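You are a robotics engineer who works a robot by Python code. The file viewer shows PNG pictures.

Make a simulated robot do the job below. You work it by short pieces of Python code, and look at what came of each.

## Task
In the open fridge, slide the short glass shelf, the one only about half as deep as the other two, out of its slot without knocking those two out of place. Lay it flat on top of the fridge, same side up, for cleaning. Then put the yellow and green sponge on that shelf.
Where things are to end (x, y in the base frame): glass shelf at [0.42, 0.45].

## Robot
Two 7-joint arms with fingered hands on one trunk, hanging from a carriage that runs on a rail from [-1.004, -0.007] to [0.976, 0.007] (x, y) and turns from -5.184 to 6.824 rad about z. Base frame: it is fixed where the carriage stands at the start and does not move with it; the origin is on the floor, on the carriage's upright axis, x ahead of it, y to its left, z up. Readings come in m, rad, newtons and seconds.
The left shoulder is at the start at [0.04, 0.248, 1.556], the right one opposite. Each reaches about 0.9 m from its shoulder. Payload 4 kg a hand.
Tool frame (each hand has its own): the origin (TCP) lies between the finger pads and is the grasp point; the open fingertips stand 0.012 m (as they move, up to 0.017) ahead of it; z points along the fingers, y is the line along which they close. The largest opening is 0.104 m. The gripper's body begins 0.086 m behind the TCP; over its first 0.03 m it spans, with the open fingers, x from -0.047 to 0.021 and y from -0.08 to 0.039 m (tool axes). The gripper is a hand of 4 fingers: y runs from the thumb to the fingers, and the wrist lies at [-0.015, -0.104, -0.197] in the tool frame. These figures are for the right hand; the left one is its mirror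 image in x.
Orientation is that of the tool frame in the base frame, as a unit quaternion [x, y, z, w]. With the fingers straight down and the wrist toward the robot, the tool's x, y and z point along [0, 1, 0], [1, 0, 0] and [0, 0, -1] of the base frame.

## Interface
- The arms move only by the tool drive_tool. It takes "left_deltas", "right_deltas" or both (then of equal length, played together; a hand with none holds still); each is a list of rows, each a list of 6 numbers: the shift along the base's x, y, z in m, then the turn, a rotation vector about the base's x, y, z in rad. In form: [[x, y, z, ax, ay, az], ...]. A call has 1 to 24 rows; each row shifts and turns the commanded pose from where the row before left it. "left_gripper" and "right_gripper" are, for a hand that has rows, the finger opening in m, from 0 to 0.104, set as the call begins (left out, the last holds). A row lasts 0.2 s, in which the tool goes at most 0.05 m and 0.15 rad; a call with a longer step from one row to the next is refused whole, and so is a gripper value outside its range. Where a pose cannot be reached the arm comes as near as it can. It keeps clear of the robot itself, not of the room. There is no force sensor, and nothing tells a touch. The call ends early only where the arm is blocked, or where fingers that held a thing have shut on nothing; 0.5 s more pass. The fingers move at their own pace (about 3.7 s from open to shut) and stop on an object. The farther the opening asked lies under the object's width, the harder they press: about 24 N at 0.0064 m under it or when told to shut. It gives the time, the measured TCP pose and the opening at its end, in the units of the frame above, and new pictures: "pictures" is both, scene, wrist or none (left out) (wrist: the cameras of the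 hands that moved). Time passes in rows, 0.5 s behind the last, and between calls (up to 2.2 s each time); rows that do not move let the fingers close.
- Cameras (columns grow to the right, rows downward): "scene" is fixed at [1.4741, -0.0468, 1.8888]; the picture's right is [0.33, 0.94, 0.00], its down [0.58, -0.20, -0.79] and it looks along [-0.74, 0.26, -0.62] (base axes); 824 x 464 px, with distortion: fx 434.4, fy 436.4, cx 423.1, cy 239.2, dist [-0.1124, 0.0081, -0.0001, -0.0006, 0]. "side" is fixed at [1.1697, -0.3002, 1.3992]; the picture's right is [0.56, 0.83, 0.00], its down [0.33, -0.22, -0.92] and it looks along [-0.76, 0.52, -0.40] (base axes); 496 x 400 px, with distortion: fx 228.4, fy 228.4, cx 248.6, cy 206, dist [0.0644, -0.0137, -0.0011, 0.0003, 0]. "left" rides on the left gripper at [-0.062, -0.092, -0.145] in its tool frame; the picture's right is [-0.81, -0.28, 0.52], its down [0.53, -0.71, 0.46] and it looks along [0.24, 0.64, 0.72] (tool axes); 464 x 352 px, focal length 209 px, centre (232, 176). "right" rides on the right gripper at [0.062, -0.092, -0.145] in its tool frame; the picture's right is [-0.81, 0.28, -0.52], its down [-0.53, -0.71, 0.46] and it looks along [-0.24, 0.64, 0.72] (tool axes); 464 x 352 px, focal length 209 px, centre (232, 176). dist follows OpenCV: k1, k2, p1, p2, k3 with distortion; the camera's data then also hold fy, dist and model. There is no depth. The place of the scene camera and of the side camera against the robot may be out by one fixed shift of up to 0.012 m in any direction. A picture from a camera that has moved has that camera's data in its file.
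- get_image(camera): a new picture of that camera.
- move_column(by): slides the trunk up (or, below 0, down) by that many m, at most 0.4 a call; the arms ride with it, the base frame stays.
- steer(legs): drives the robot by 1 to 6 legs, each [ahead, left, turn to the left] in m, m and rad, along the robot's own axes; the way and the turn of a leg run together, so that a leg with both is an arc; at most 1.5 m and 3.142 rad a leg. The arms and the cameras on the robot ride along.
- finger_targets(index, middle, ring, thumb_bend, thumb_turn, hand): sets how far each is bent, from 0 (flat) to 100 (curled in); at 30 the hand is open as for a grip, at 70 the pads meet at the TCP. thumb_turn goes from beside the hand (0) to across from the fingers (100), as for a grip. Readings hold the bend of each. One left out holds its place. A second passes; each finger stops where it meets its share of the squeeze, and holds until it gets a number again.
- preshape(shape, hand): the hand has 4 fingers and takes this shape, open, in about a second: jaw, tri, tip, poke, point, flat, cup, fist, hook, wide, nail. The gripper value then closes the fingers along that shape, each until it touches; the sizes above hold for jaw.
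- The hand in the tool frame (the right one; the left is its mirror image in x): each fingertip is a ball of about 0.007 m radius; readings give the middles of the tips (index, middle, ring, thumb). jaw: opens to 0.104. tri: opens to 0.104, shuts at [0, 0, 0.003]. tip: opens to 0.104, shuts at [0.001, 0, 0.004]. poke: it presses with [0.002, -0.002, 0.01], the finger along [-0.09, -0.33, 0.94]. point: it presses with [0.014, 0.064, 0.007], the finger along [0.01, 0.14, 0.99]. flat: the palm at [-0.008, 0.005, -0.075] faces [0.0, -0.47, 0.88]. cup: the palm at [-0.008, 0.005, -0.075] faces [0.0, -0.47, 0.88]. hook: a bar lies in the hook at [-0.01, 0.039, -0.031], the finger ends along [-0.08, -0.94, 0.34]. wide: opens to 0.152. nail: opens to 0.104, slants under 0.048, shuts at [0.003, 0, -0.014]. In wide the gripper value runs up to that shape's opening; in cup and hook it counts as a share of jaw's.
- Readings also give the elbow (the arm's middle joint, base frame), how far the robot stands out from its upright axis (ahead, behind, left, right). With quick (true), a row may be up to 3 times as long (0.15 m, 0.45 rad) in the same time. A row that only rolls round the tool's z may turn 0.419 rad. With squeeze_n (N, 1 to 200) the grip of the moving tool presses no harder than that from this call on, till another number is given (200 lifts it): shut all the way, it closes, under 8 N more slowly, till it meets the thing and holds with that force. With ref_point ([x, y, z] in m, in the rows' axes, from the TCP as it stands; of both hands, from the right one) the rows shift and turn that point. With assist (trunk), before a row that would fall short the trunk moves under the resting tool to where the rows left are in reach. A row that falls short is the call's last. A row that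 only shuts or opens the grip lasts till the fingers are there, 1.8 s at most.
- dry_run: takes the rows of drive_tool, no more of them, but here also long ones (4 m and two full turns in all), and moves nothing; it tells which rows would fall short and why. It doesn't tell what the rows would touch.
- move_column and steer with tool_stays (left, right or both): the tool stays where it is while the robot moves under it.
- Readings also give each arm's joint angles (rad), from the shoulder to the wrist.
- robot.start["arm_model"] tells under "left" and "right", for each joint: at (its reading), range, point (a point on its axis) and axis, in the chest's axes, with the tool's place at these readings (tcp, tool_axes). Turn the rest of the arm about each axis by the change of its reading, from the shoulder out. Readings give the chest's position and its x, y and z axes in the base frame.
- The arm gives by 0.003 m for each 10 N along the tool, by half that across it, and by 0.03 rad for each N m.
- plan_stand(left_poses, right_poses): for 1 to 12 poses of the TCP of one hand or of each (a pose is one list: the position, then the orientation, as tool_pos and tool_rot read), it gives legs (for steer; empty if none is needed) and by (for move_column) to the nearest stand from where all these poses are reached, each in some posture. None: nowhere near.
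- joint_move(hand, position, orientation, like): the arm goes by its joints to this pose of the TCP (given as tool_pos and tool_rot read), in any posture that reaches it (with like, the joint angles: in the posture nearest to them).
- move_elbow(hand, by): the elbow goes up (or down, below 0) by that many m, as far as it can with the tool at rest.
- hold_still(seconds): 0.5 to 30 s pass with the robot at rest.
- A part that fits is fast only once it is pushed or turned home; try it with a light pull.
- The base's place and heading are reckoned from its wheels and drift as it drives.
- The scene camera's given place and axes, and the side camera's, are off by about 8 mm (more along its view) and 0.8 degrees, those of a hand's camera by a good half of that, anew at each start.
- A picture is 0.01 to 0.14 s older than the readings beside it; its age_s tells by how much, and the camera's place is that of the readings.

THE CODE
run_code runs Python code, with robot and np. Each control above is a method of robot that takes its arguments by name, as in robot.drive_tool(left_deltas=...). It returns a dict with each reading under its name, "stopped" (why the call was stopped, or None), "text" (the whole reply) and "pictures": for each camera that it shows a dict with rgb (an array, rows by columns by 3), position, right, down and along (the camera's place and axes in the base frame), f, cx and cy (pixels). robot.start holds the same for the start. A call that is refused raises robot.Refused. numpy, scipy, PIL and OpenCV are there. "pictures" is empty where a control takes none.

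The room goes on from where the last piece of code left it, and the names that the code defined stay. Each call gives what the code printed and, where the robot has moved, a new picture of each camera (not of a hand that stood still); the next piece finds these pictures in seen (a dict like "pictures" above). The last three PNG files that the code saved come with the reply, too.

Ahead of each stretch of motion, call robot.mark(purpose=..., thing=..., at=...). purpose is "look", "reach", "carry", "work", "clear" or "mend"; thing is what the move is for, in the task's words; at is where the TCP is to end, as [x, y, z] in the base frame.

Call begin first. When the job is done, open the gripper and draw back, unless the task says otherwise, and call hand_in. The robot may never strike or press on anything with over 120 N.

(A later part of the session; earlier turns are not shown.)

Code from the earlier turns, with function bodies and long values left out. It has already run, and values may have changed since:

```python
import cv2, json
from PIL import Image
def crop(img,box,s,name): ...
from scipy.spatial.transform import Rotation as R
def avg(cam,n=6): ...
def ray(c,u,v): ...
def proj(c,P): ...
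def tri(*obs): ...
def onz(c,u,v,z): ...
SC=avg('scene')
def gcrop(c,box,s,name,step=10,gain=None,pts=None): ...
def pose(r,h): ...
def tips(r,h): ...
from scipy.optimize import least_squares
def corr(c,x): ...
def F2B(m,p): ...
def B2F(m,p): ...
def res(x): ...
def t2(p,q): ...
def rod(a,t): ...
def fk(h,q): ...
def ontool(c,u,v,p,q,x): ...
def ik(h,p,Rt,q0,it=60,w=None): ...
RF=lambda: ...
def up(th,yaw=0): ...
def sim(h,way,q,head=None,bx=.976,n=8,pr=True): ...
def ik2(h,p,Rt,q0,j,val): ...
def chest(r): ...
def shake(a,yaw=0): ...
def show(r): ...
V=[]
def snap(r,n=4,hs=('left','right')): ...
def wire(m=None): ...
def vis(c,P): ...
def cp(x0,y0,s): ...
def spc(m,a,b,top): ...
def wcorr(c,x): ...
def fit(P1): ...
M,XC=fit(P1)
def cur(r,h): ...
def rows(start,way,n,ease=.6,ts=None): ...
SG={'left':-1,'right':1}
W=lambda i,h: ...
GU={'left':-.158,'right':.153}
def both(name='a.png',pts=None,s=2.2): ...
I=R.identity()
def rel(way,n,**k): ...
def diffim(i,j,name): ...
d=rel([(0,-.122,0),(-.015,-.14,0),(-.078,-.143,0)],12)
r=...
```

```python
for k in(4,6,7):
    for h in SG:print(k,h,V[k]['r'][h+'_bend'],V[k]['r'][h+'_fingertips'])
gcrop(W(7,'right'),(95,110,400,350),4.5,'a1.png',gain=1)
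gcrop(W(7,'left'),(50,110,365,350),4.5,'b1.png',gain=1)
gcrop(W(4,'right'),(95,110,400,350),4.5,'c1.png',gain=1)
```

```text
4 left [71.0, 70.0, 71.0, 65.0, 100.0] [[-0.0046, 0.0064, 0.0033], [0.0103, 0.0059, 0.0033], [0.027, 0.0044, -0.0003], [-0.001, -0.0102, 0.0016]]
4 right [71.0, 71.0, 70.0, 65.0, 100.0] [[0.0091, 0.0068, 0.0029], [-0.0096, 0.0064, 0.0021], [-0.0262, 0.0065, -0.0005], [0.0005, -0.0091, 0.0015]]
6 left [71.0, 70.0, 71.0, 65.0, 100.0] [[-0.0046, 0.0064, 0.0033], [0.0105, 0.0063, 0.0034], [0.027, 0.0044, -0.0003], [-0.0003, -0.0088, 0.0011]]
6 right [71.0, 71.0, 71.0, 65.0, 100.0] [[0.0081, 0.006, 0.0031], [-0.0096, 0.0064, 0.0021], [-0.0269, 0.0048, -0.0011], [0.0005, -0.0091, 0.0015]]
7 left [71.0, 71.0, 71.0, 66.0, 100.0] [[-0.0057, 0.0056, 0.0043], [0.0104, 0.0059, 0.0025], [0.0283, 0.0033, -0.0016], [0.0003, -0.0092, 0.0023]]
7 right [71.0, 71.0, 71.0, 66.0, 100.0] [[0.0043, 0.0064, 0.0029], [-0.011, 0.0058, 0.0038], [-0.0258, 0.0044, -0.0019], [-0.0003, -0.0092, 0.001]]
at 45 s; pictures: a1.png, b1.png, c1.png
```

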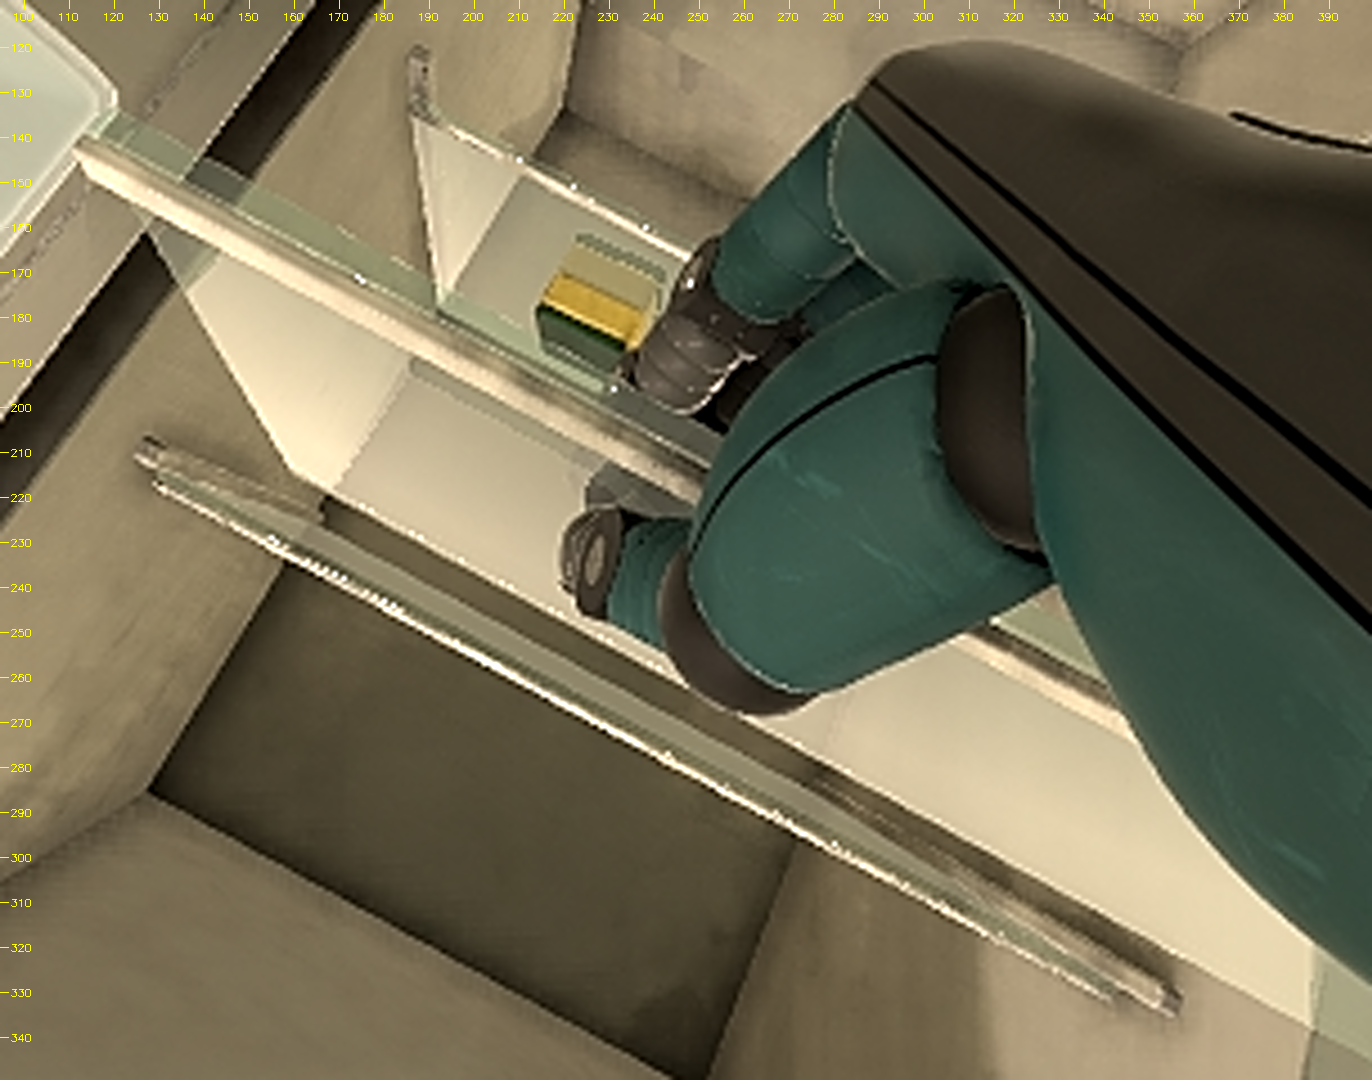

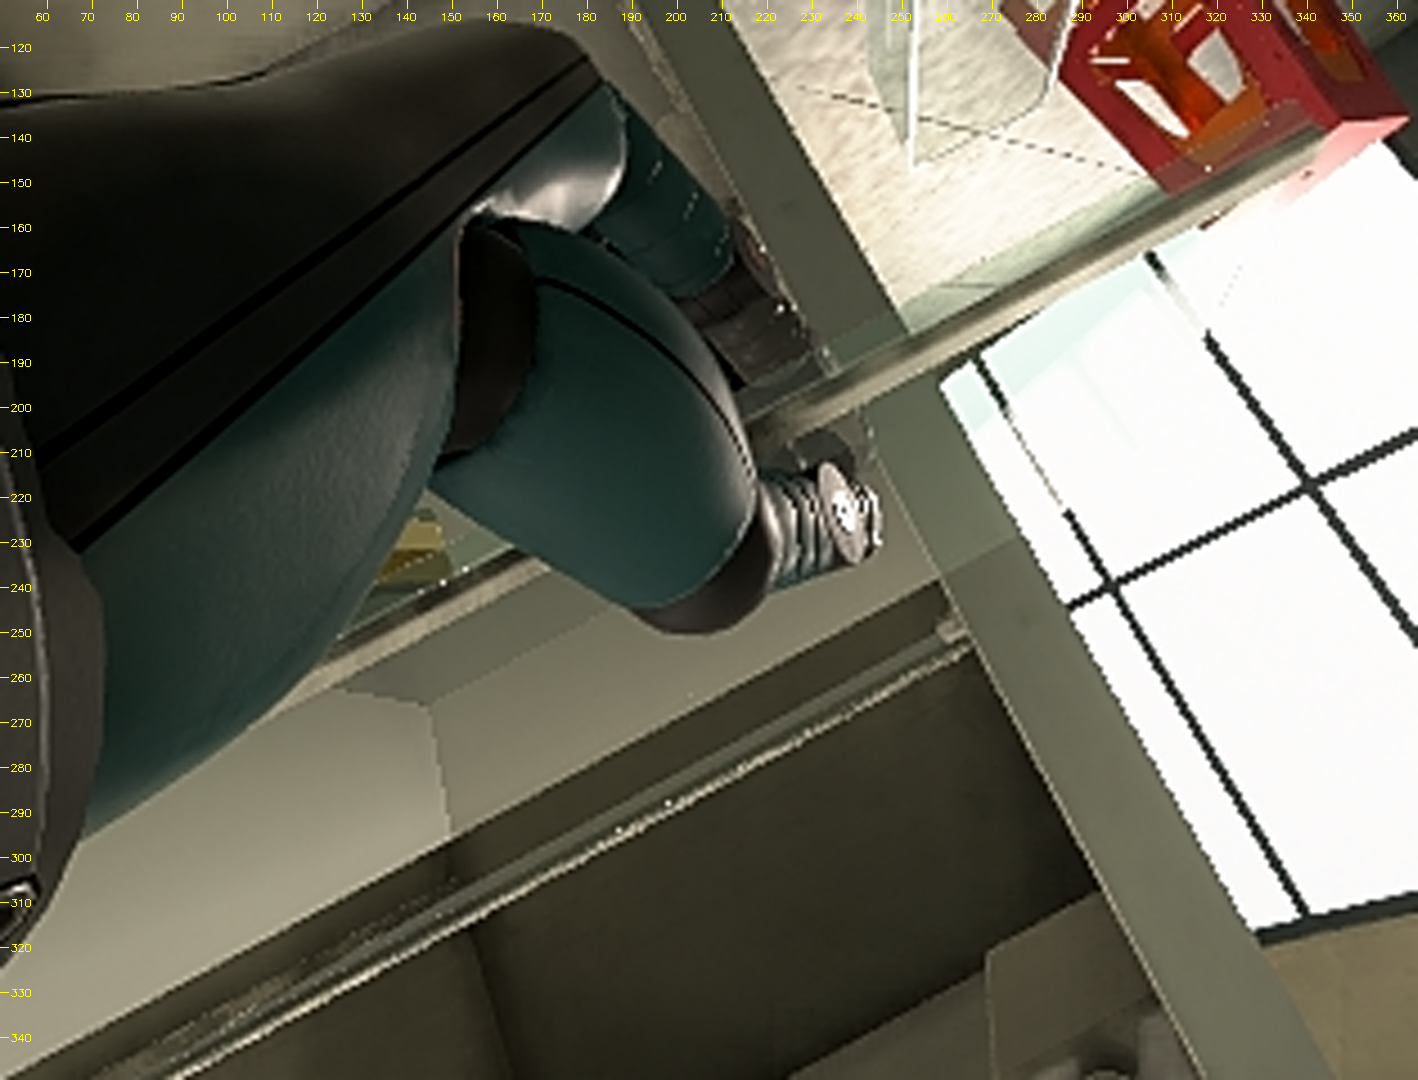

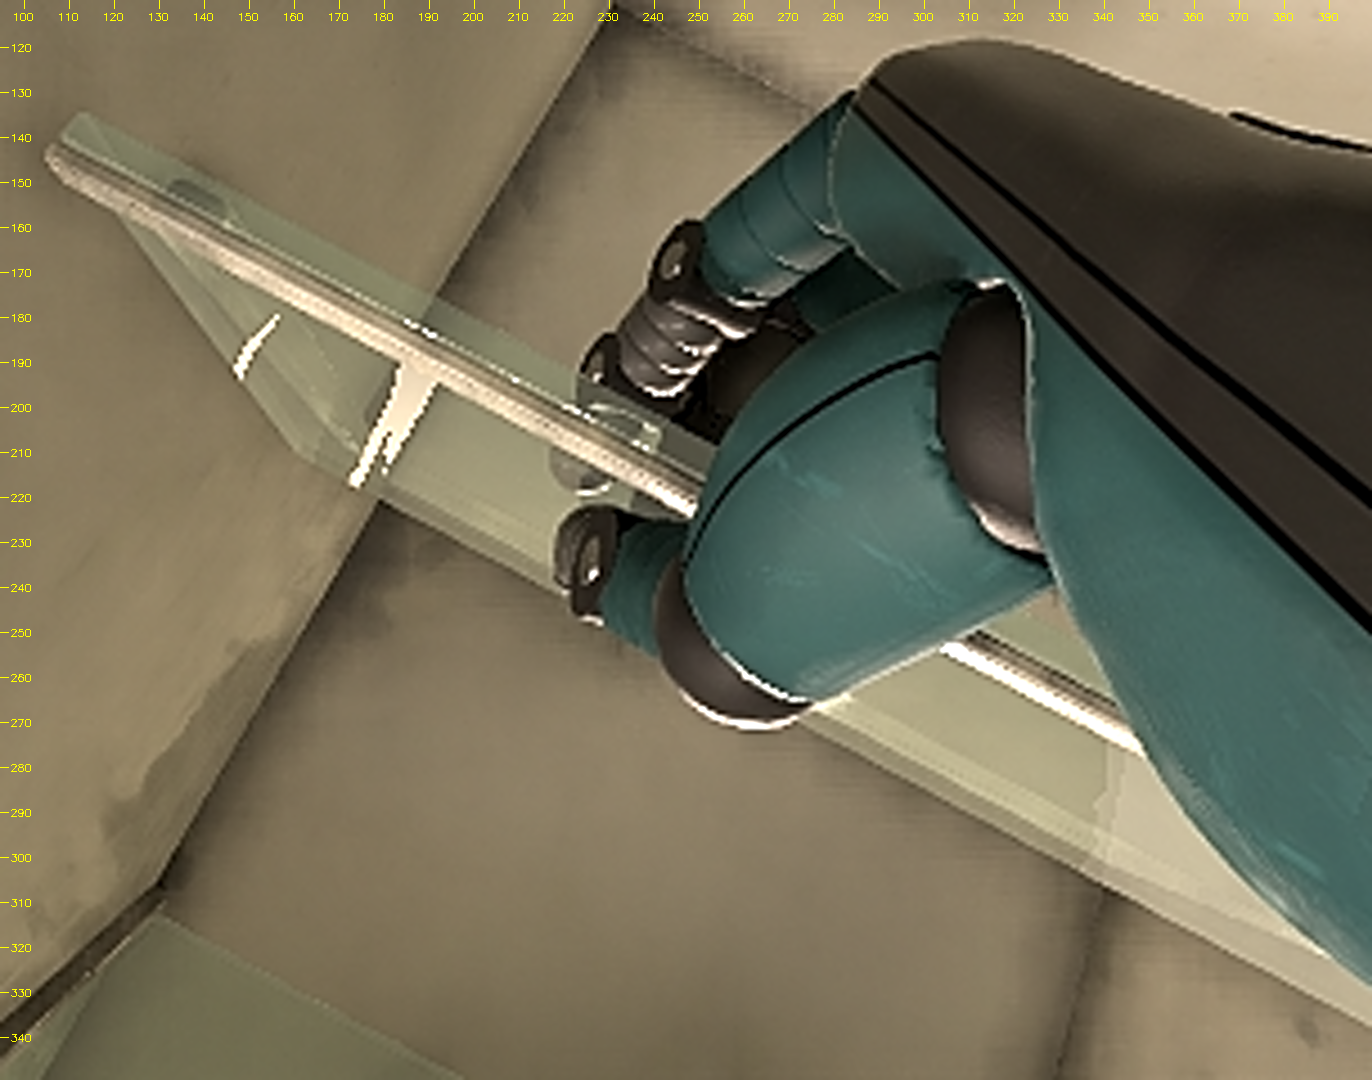

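```python
S_,D_=M['s']-.001,M['d1']
SP={'FR':(S_,0,0),'FL':(-S_,0,0),'BR':(S_,D_,-.002),'BL':(-S_,D_,-.002)}
def fitshelf(k,pts,lines,x0):
    def P(x,n): return F2B(M,R.from_rotvec(x[3:]).apply(SP[n])+x[:3])
    def f(x):
        e=[]
        for h,n,uv in pts:e+=list(proj(W(k,h),P(x,n))[0]-uv)
        for h,a,b,uv in lines:
            o,d=ray(W(k,h),*uv);nn=np.cross(P(x,a)-o,P(x,b)-o);e.append(nn@d/np.linalg.norm(nn)*209)
        return np.array(e)
    s=least_squares(f,np.r_[x0,0,0,0]);print('trim centre',s.x[:3],'rot deg',np.degrees(s.x[3:]),'res',s.fun.std());print({n:B2F(M,P(s.x,n)) for n in SP});return s.x
a_,b_=cp(95,110,4.5),cp(50,110,4.5)
fitshelf(4,[('right','FR',a_(50,165)),('right','BR',a_(298,452))],[('right','FL','FR',a_(1135,742)),('right','BL','BR',a_(1370,1025))],(0,.02,.35))
fitshelf(7,[('right','FR',a_(80,160)),('right','BR',a_(293,470)),('left','FL',b_(1315,150))],[('right','FL','FR',a_(1128,728)),('right','BL','BR',a_(1312,1030)),('left','BL','BR',b_(1020,540)),('left','BL','BR',b_(0,1078)),('left','FL','FR',b_(310,680))],(-.08,-.24,.75))
S1=avg('scene');g=lambda c:c['rgb'].mean(2).astype(np.float32)
print('door shift px',cv2.phaseCorrelate(g(SC)[340:420,670:735],g(S1)[340:420,670:735]))
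```

```text
trim centre [0.0021 0.0257 0.3484] rot deg [2.9418 0.1592 0.1328] res 2.4067603386034623e-14
{'FR': array([0.2418, 0.0263, 0.3477]), 'FL': array([-0.2376,  0.0251,  0.349 ]), 'BR': array([0.2413, 0.2334, 0.3564]), 'BL': array([-0.2381,  0.2323,  0.3577])}
trim centre [-0.0819 -0.2446  0.7554] rot deg [ 5.953  -0.0168 -0.6165] res 0.8015765846517485
{'FR': array([ 0.1578, -0.2472,  0.7553]), 'FL': array([-0.3216, -0.242 ,  0.7554]), 'BR': array([ 0.16  , -0.0408,  0.7748]), 'BL': array([-0.3194, -0.0356,  0.775 ])}
door shift px ((0.0031009204278262814, -0.0057876830679433056), 1.0023095681849452)
at 45 s; pictures: none, as the robot has not moved
```

```python
r=robot.move_column(by=.352);show(r)
_=snap(r);diffim(7,8,'d.png')
gcrop(W(8,'right'),(95,110,400,350),4.5,'a1.png',gain=1)
gcrop(W(8,'left'),(50,110,365,350),4.5,'b1.png',gain=1)
d=rel([(.03,0,.225),(.05,.04,.24),(.081,.15,.228)],18)
print(robot.dry_run(left_deltas=d,right_deltas=d)['text'][:200])
```

```text
t 49.6 stopped None chest [0.9714, 0.0064, 1.638] xyh [0.971, 0.0087, 2.552] out [0.371, 0.121, 0.451, 0.368]
left F [-0.235  -0.1935  1.1068] yaw/tilt/roll [15.5 22.  -0. ] w 0.0026 q [0.016, 0.49, -1.318, 1.496, 1.936, 1.403, 2.091] elbF [-0.43 -0.49  1.34] y -0.2739
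right F [ 0.075  -0.1929  1.1062] yaw/tilt/roll [-15.6  21.8   0.1] w 0.0061 q [-0.316, 0.194, -0.819, 1.426, 1.506, 1.091, 2.002] elbF [ 0.23 -0.59  1.32] y 0.2234
every row is in reach
left fingertips at the last pose, as now bent (base frame): [[0.494, 0.202, 1.332], [0.501, 0.22, 1.332], [0.509, 0.233, 1.331], [0.503, 0.207, 1.345]]
right fingertips at the la
at 50 s; pictures: scene, right, left, side, d.png, a1.png, b1.png
```

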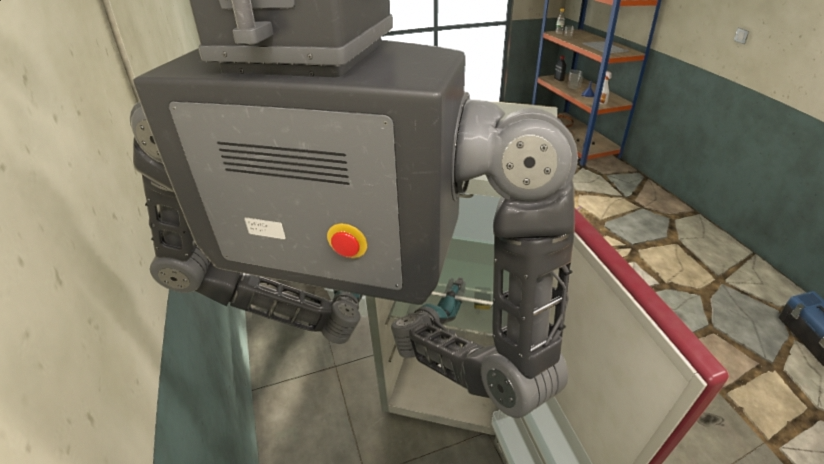

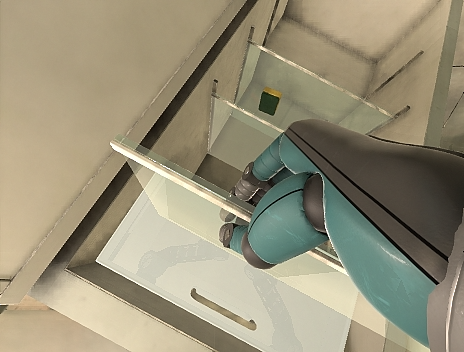

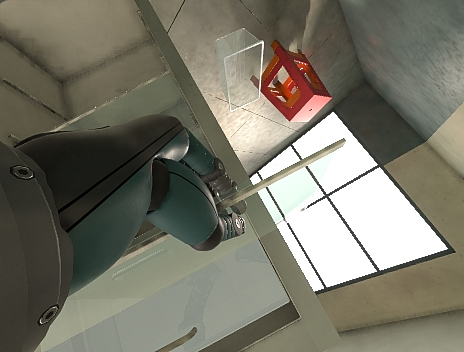

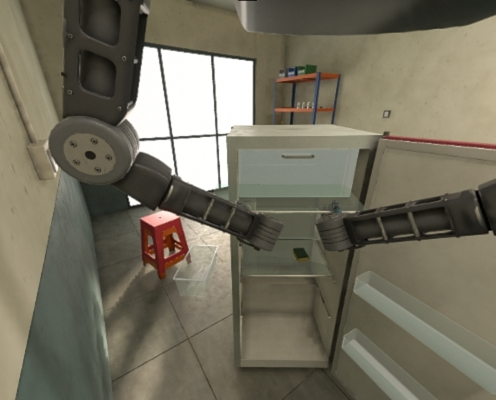

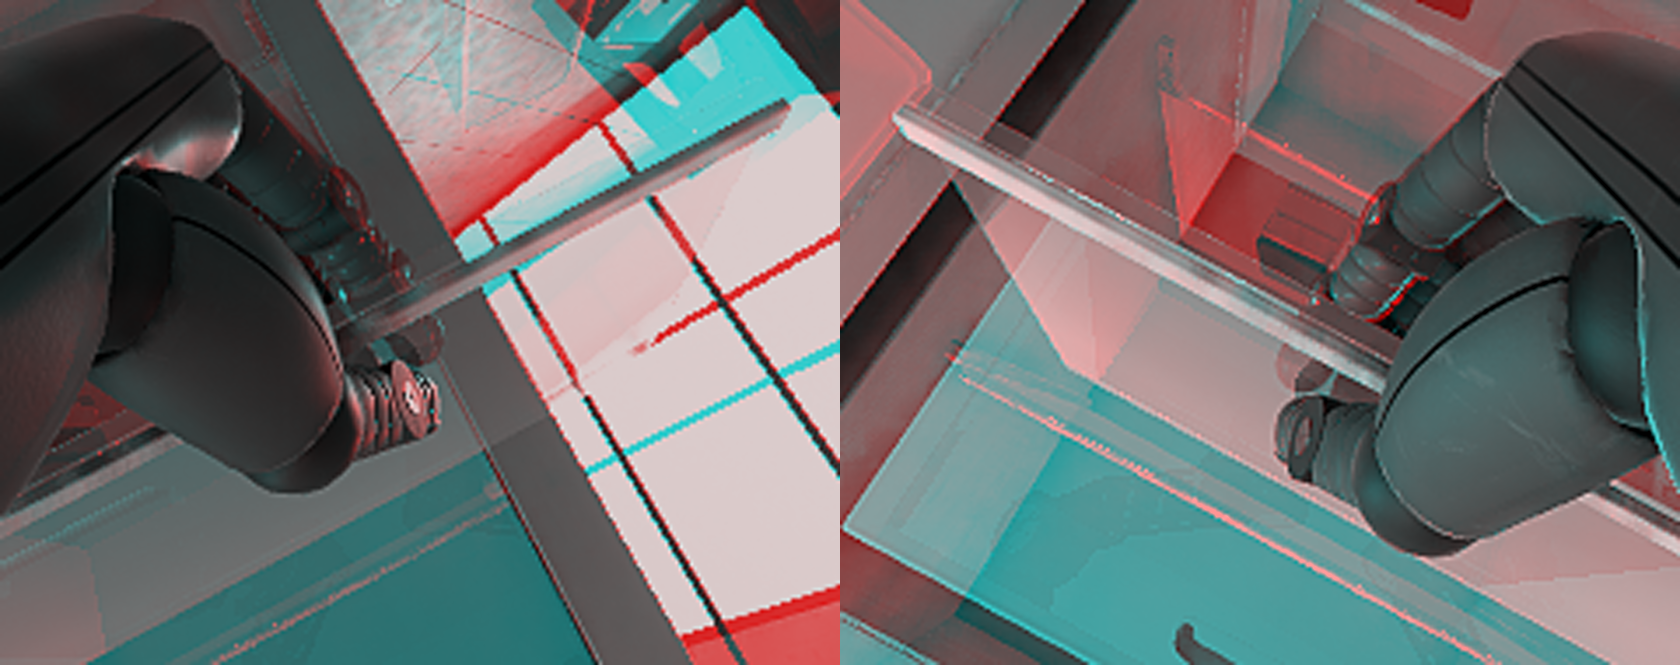

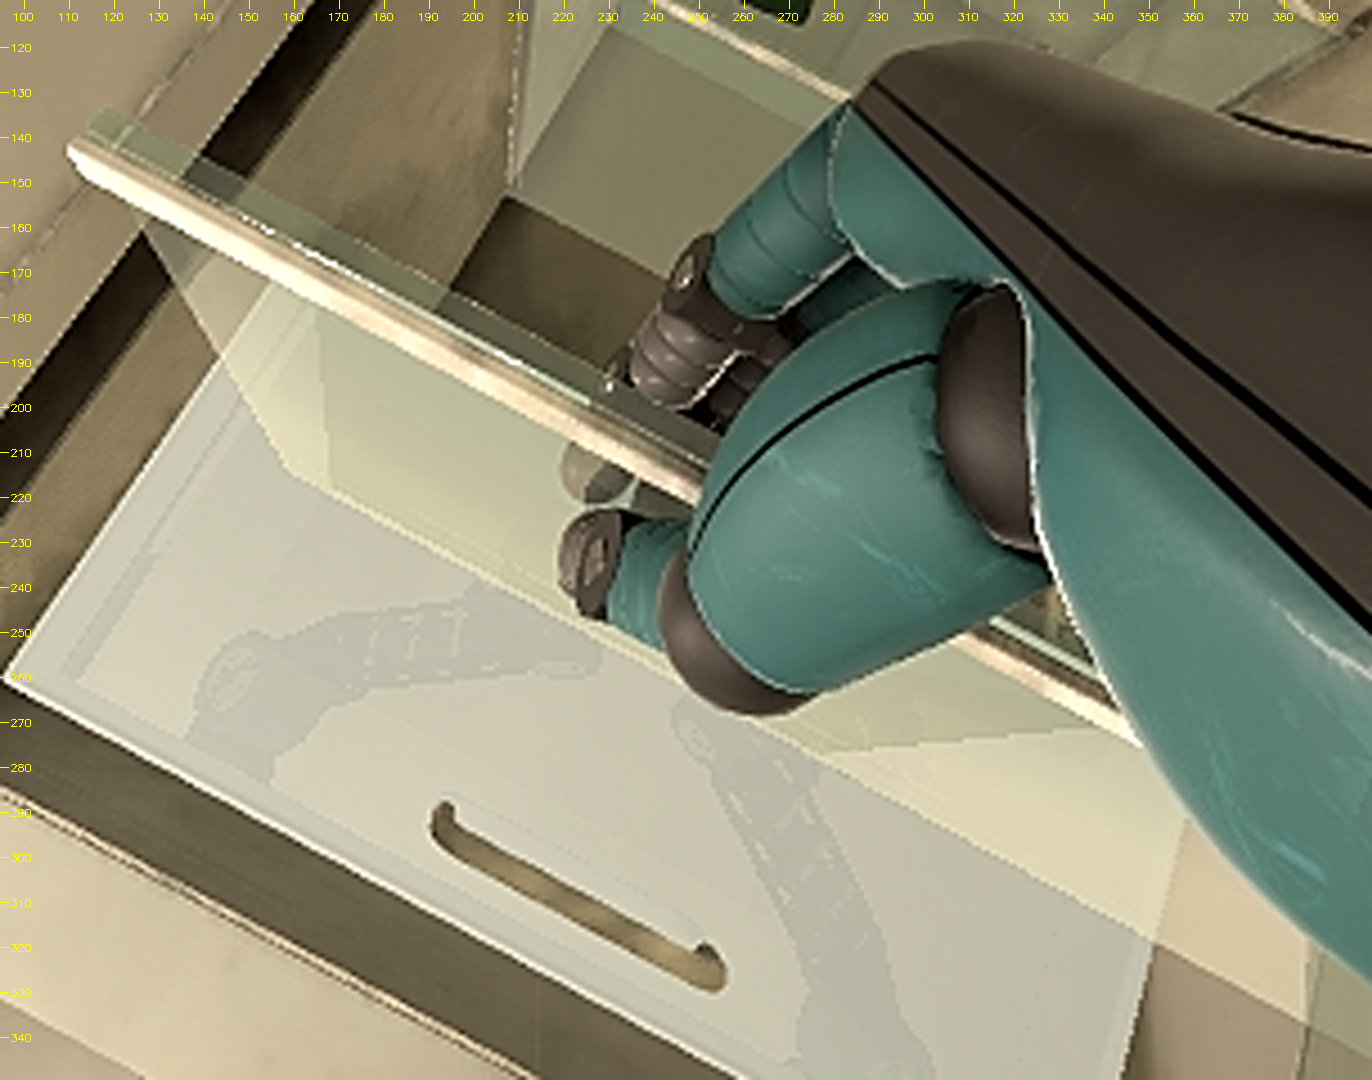

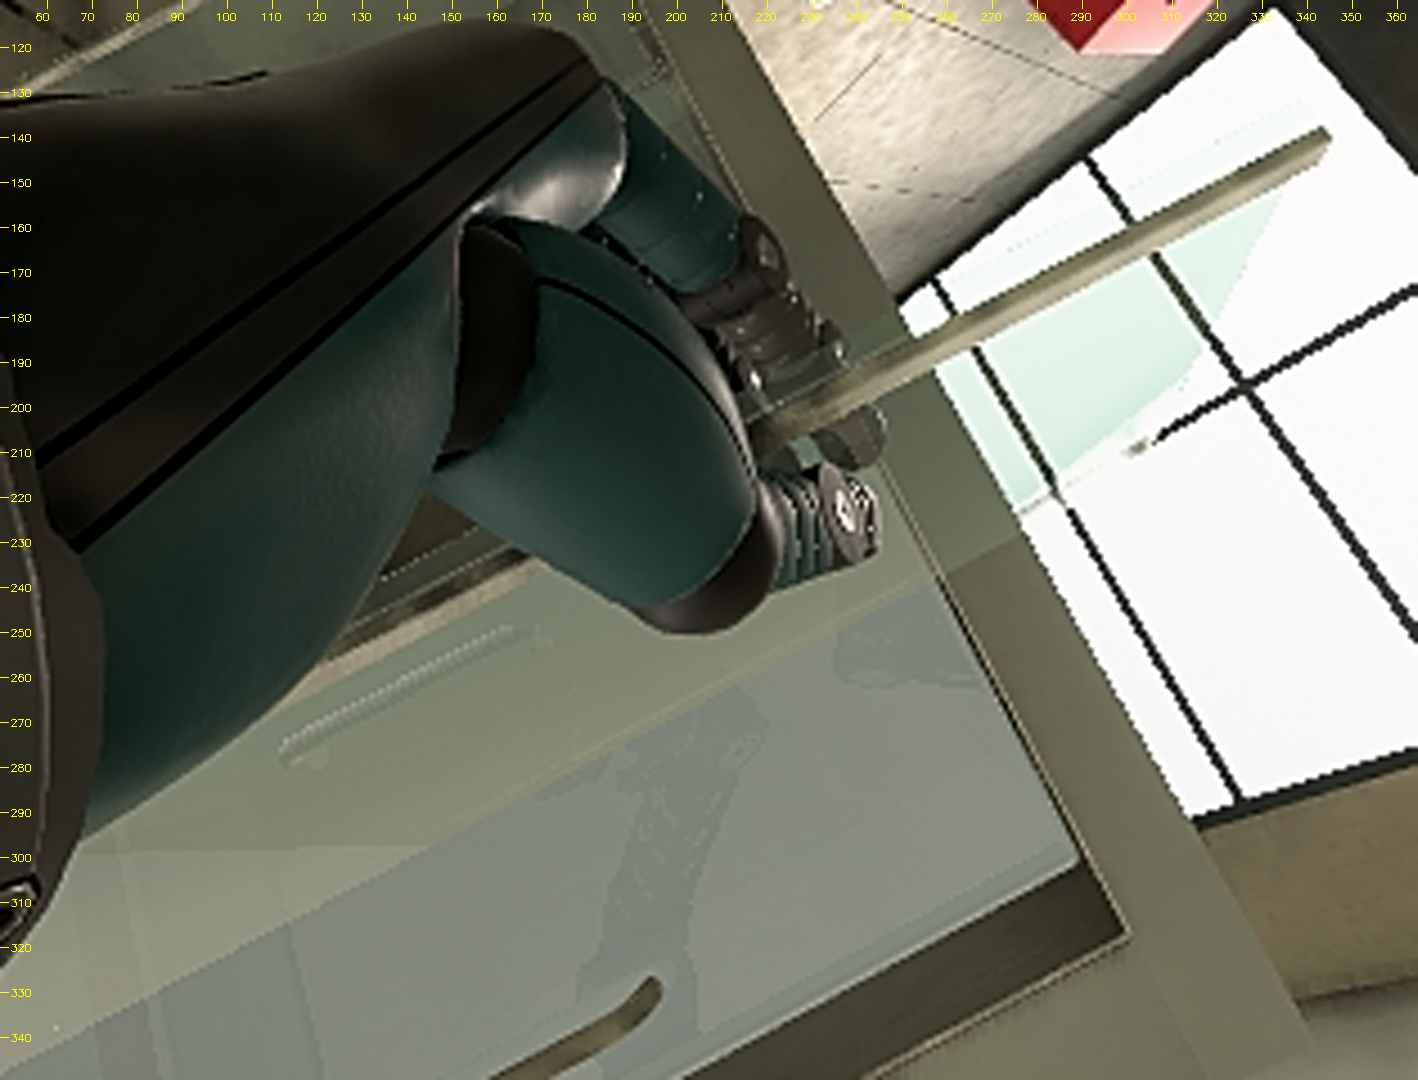

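```python
Rx=lambda a:R.from_euler('x',a,degrees=True)
d=rel([((.045,0,.195),I),((.06,.035,.228),I),((.080,.165,.216),Rx(-5))],20)
r=robot.drive_tool(left_deltas=d,right_deltas=d);show(r);_=snap(r)
for h in SG:print(r[h+'_bend'],'\n',B2F(M,tips(r,h)))
gcrop(W(9,'right'),(40,100,400,350),4,'a1.png',gain=1,pts=vis(W(9,'right'),wire()))
gcrop(W(9,'left'),(50,100,410,350),4,'b1.png',gain=1,pts=vis(W(9,'left'),wire()))
```

```text
t 54.2 stopped None chest [0.9714, 0.0064, 1.6382] xyh [0.971, 0.0087, 2.552] out [0.534, 0.094, 0.404, 0.4]
left F [-0.1572 -0.0276  1.3232] yaw/tilt/roll [15.3 17.1  1.7] w 0.0032 q [0.284, 0.344, -1.059, 1.894, 2.361, 1.456, 1.337] elbF [-0.39 -0.41  1.34] y -0.1883
right F [ 0.1541 -0.0285  1.3233] yaw/tilt/roll [-15.2  17.1  -1.5] w 0.0055 q [-0.161, 0.295, -0.503, 2.066, 2.311, 1.025, 1.051] elbF [ 0.27 -0.53  1.32] y 0.2893
[70.0, 71.0, 71.0, 67.0, 100.0] 
 [[-0.1633 -0.0236  1.3203]
 [-0.1487 -0.0208  1.3194]
 [-0.1312 -0.0199  1.3186]
 [-0.1565 -0.028   1.3327]]
[71.0, 71.0, 71.0, 67.0, 100.0] 
 [[ 0.1613 -0.0259  1.3185]
 [ 0.1461 -0.0226  1.3172]
 [ 0.1278 -0.0204  1.3162]
 [ 0.1534 -0.0285  1.3328]]
at 54 s; pictures: scene, right, left, side, a1.png, b1.png
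```

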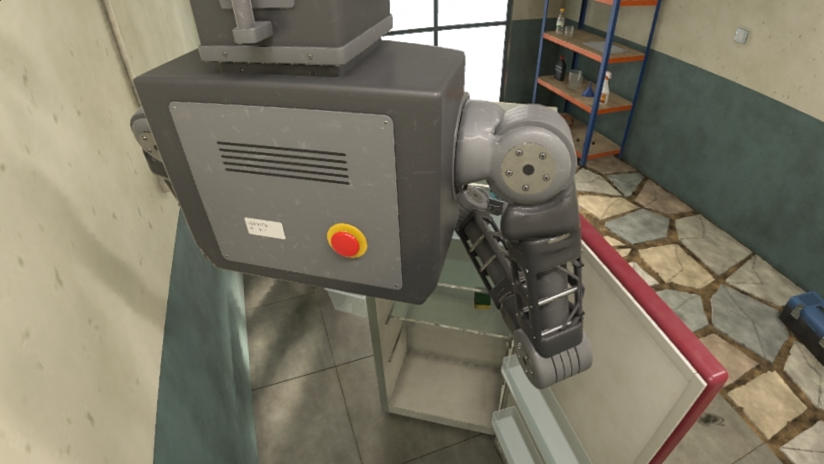

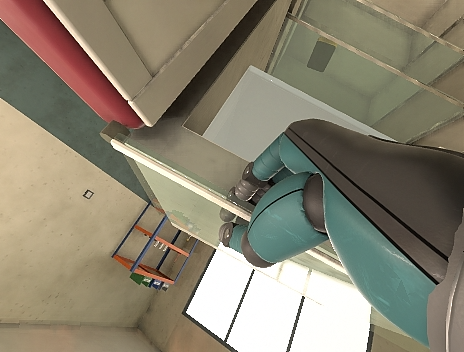

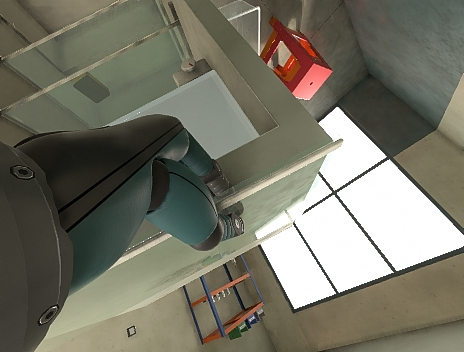

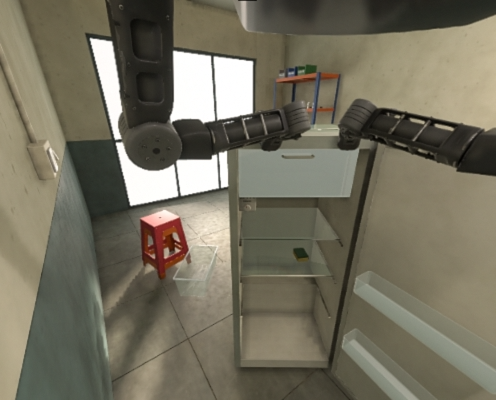

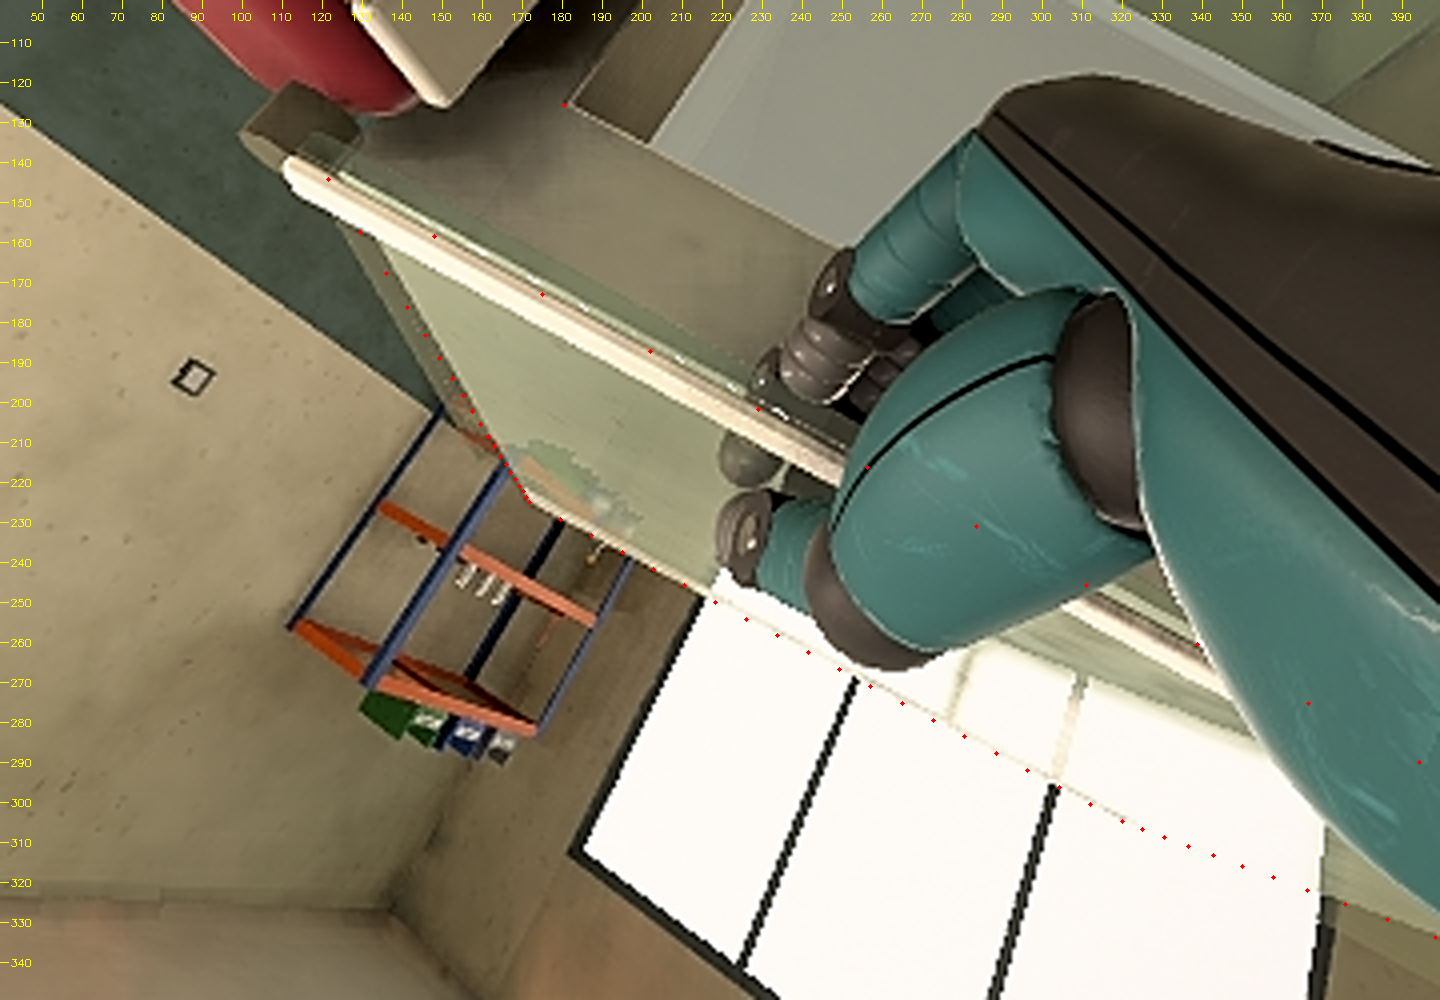

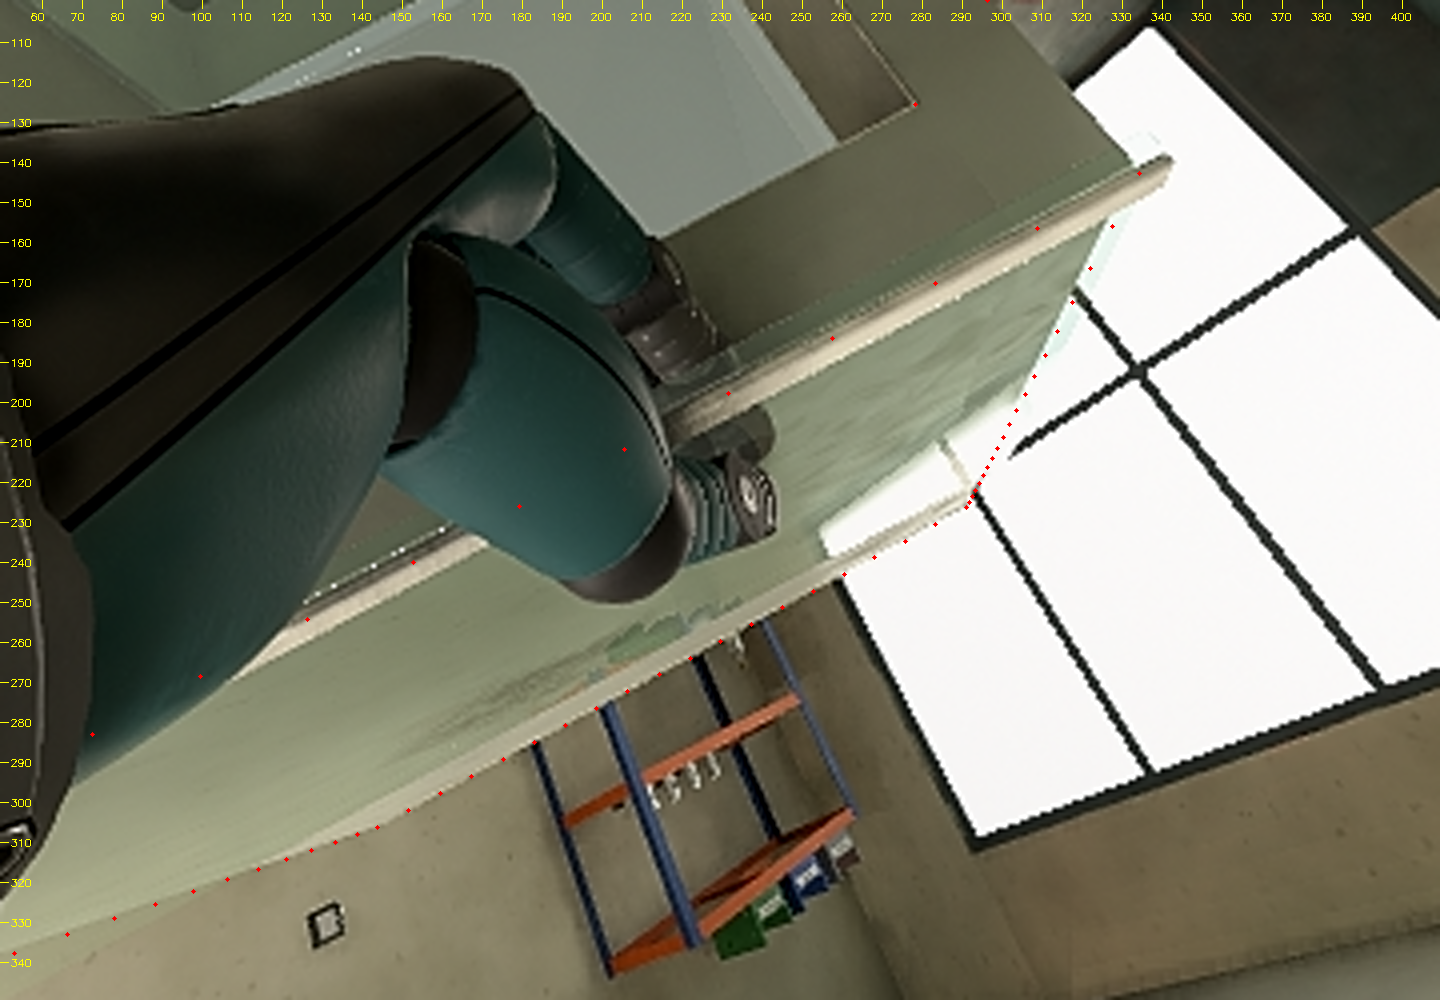

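```python
a_,b_=cp(40,100,4),cp(50,100,4)
xs=fitshelf(9,[('right','FR',a_(289,183)),('left','FL',b_(1166,177))],[('right','FL','FR',a_(1218,683)),('left','BL','BR',b_(828,557)),('left','BL','BR',b_(400,785)),('left','BL','BR',b_(972,486)),('left','FL','FR',b_(260,655)),('right','BL','BR',a_(700,590))],(0,-.08,1.32))
for h,f,uv,u in(('right',a_,(571,102),1),('left',b_,(918,104),-1)):
    o,d=ray(W(9,h),*f(*uv));o=B2F(M,o);d=RF().inv().apply(d);print('opening corner',o-d*o[1]/d[1])
P,e=tri((W(9,'left'),*b_(918,104)),(W(8,'left'),*cp(50,110,4.5)(1131,937)));print(B2F(M,P),e)
o,d=ray(W(8,'left'),*cp(50,110,4.5)(1312,1041));o=B2F(M,o);d=RF().inv().apply(d);print('top corner',o-d*o[1]/d[1])
```

```text
trim centre [-0.0033 -0.0775  1.3287] rot deg [ 1.43   -0.0676 -1.3328] res 0.4933684230925863
{'FR': array([ 0.2363, -0.083 ,  1.3289]), 'FL': array([-0.2429, -0.0719,  1.3285]), 'BR': array([0.2411, 0.1242, 1.3321]), 'BL': array([-0.2381,  0.1353,  1.3317])}
opening corner [0.2442 0.     1.2504]
opening corner [-0.2458  0.      1.2524]
[-0.2444 -0.0021  1.2535] [0.0006, 0.0006]
top corner [-0.2786  0.      1.3002]
at 54 s; pictures: none, as the robot has not moved
```

```python
d=rel([((0,.006,-.024),Rx(-1.4))],6,ease=1)
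r=robot.drive_tool(left_deltas=d,right_deltas=d);show(r);_=snap(r)
for h in SG:print(r[h+'_bend'],'\n',B2F(M,tips(r,h)))
diffim(9,10,'d.png')
gcrop(W(10,'right'),(40,100,400,350),4,'a1.png',gain=1,pts=vis(W(10,'right'),wire()))
gcrop(W(10,'left'),(50,100,410,350),4,'b1.png',gain=1,pts=vis(W(10,'left'),wire()))
```

```text
t 55.7 stopped None chest [0.9713, 0.0065, 1.6383] xyh [0.971, 0.0087, 2.552] out [0.541, 0.094, 0.401, 0.396]
left F [-0.1569 -0.0221  1.2995] yaw/tilt/roll [15.1 15.9  1.9] w 0.0032 q [0.291, 0.337, -1.068, 1.827, 2.377, 1.424, 1.379] elbF [-0.39 -0.4   1.34] y -0.1884
right F [ 0.1551 -0.0204  1.3006] yaw/tilt/roll [-15.3  16.1  -2. ] w 0.0054 q [-0.152, 0.284, -0.503, 1.998, 2.302, 0.997, 1.077] elbF [ 0.27 -0.52  1.32] y 0.2876
[70.0, 71.0, 71.0, 67.0, 100.0] 
 [[-0.163  -0.0182  1.2965]
 [-0.1485 -0.0154  1.2956]
 [-0.1309 -0.0145  1.2948]
 [-0.1563 -0.0223  1.309 ]]
[71.0, 71.0, 71.0, 67.0, 100.0] 
 [[ 0.1623 -0.0179  1.2958]
 [ 0.1472 -0.0147  1.2944]
 [ 0.1285 -0.0127  1.2949]
 [ 0.1547 -0.0213  1.3107]]
at 56 s; pictures: scene, right, left, side, d.png, a1.png, b1.png
```

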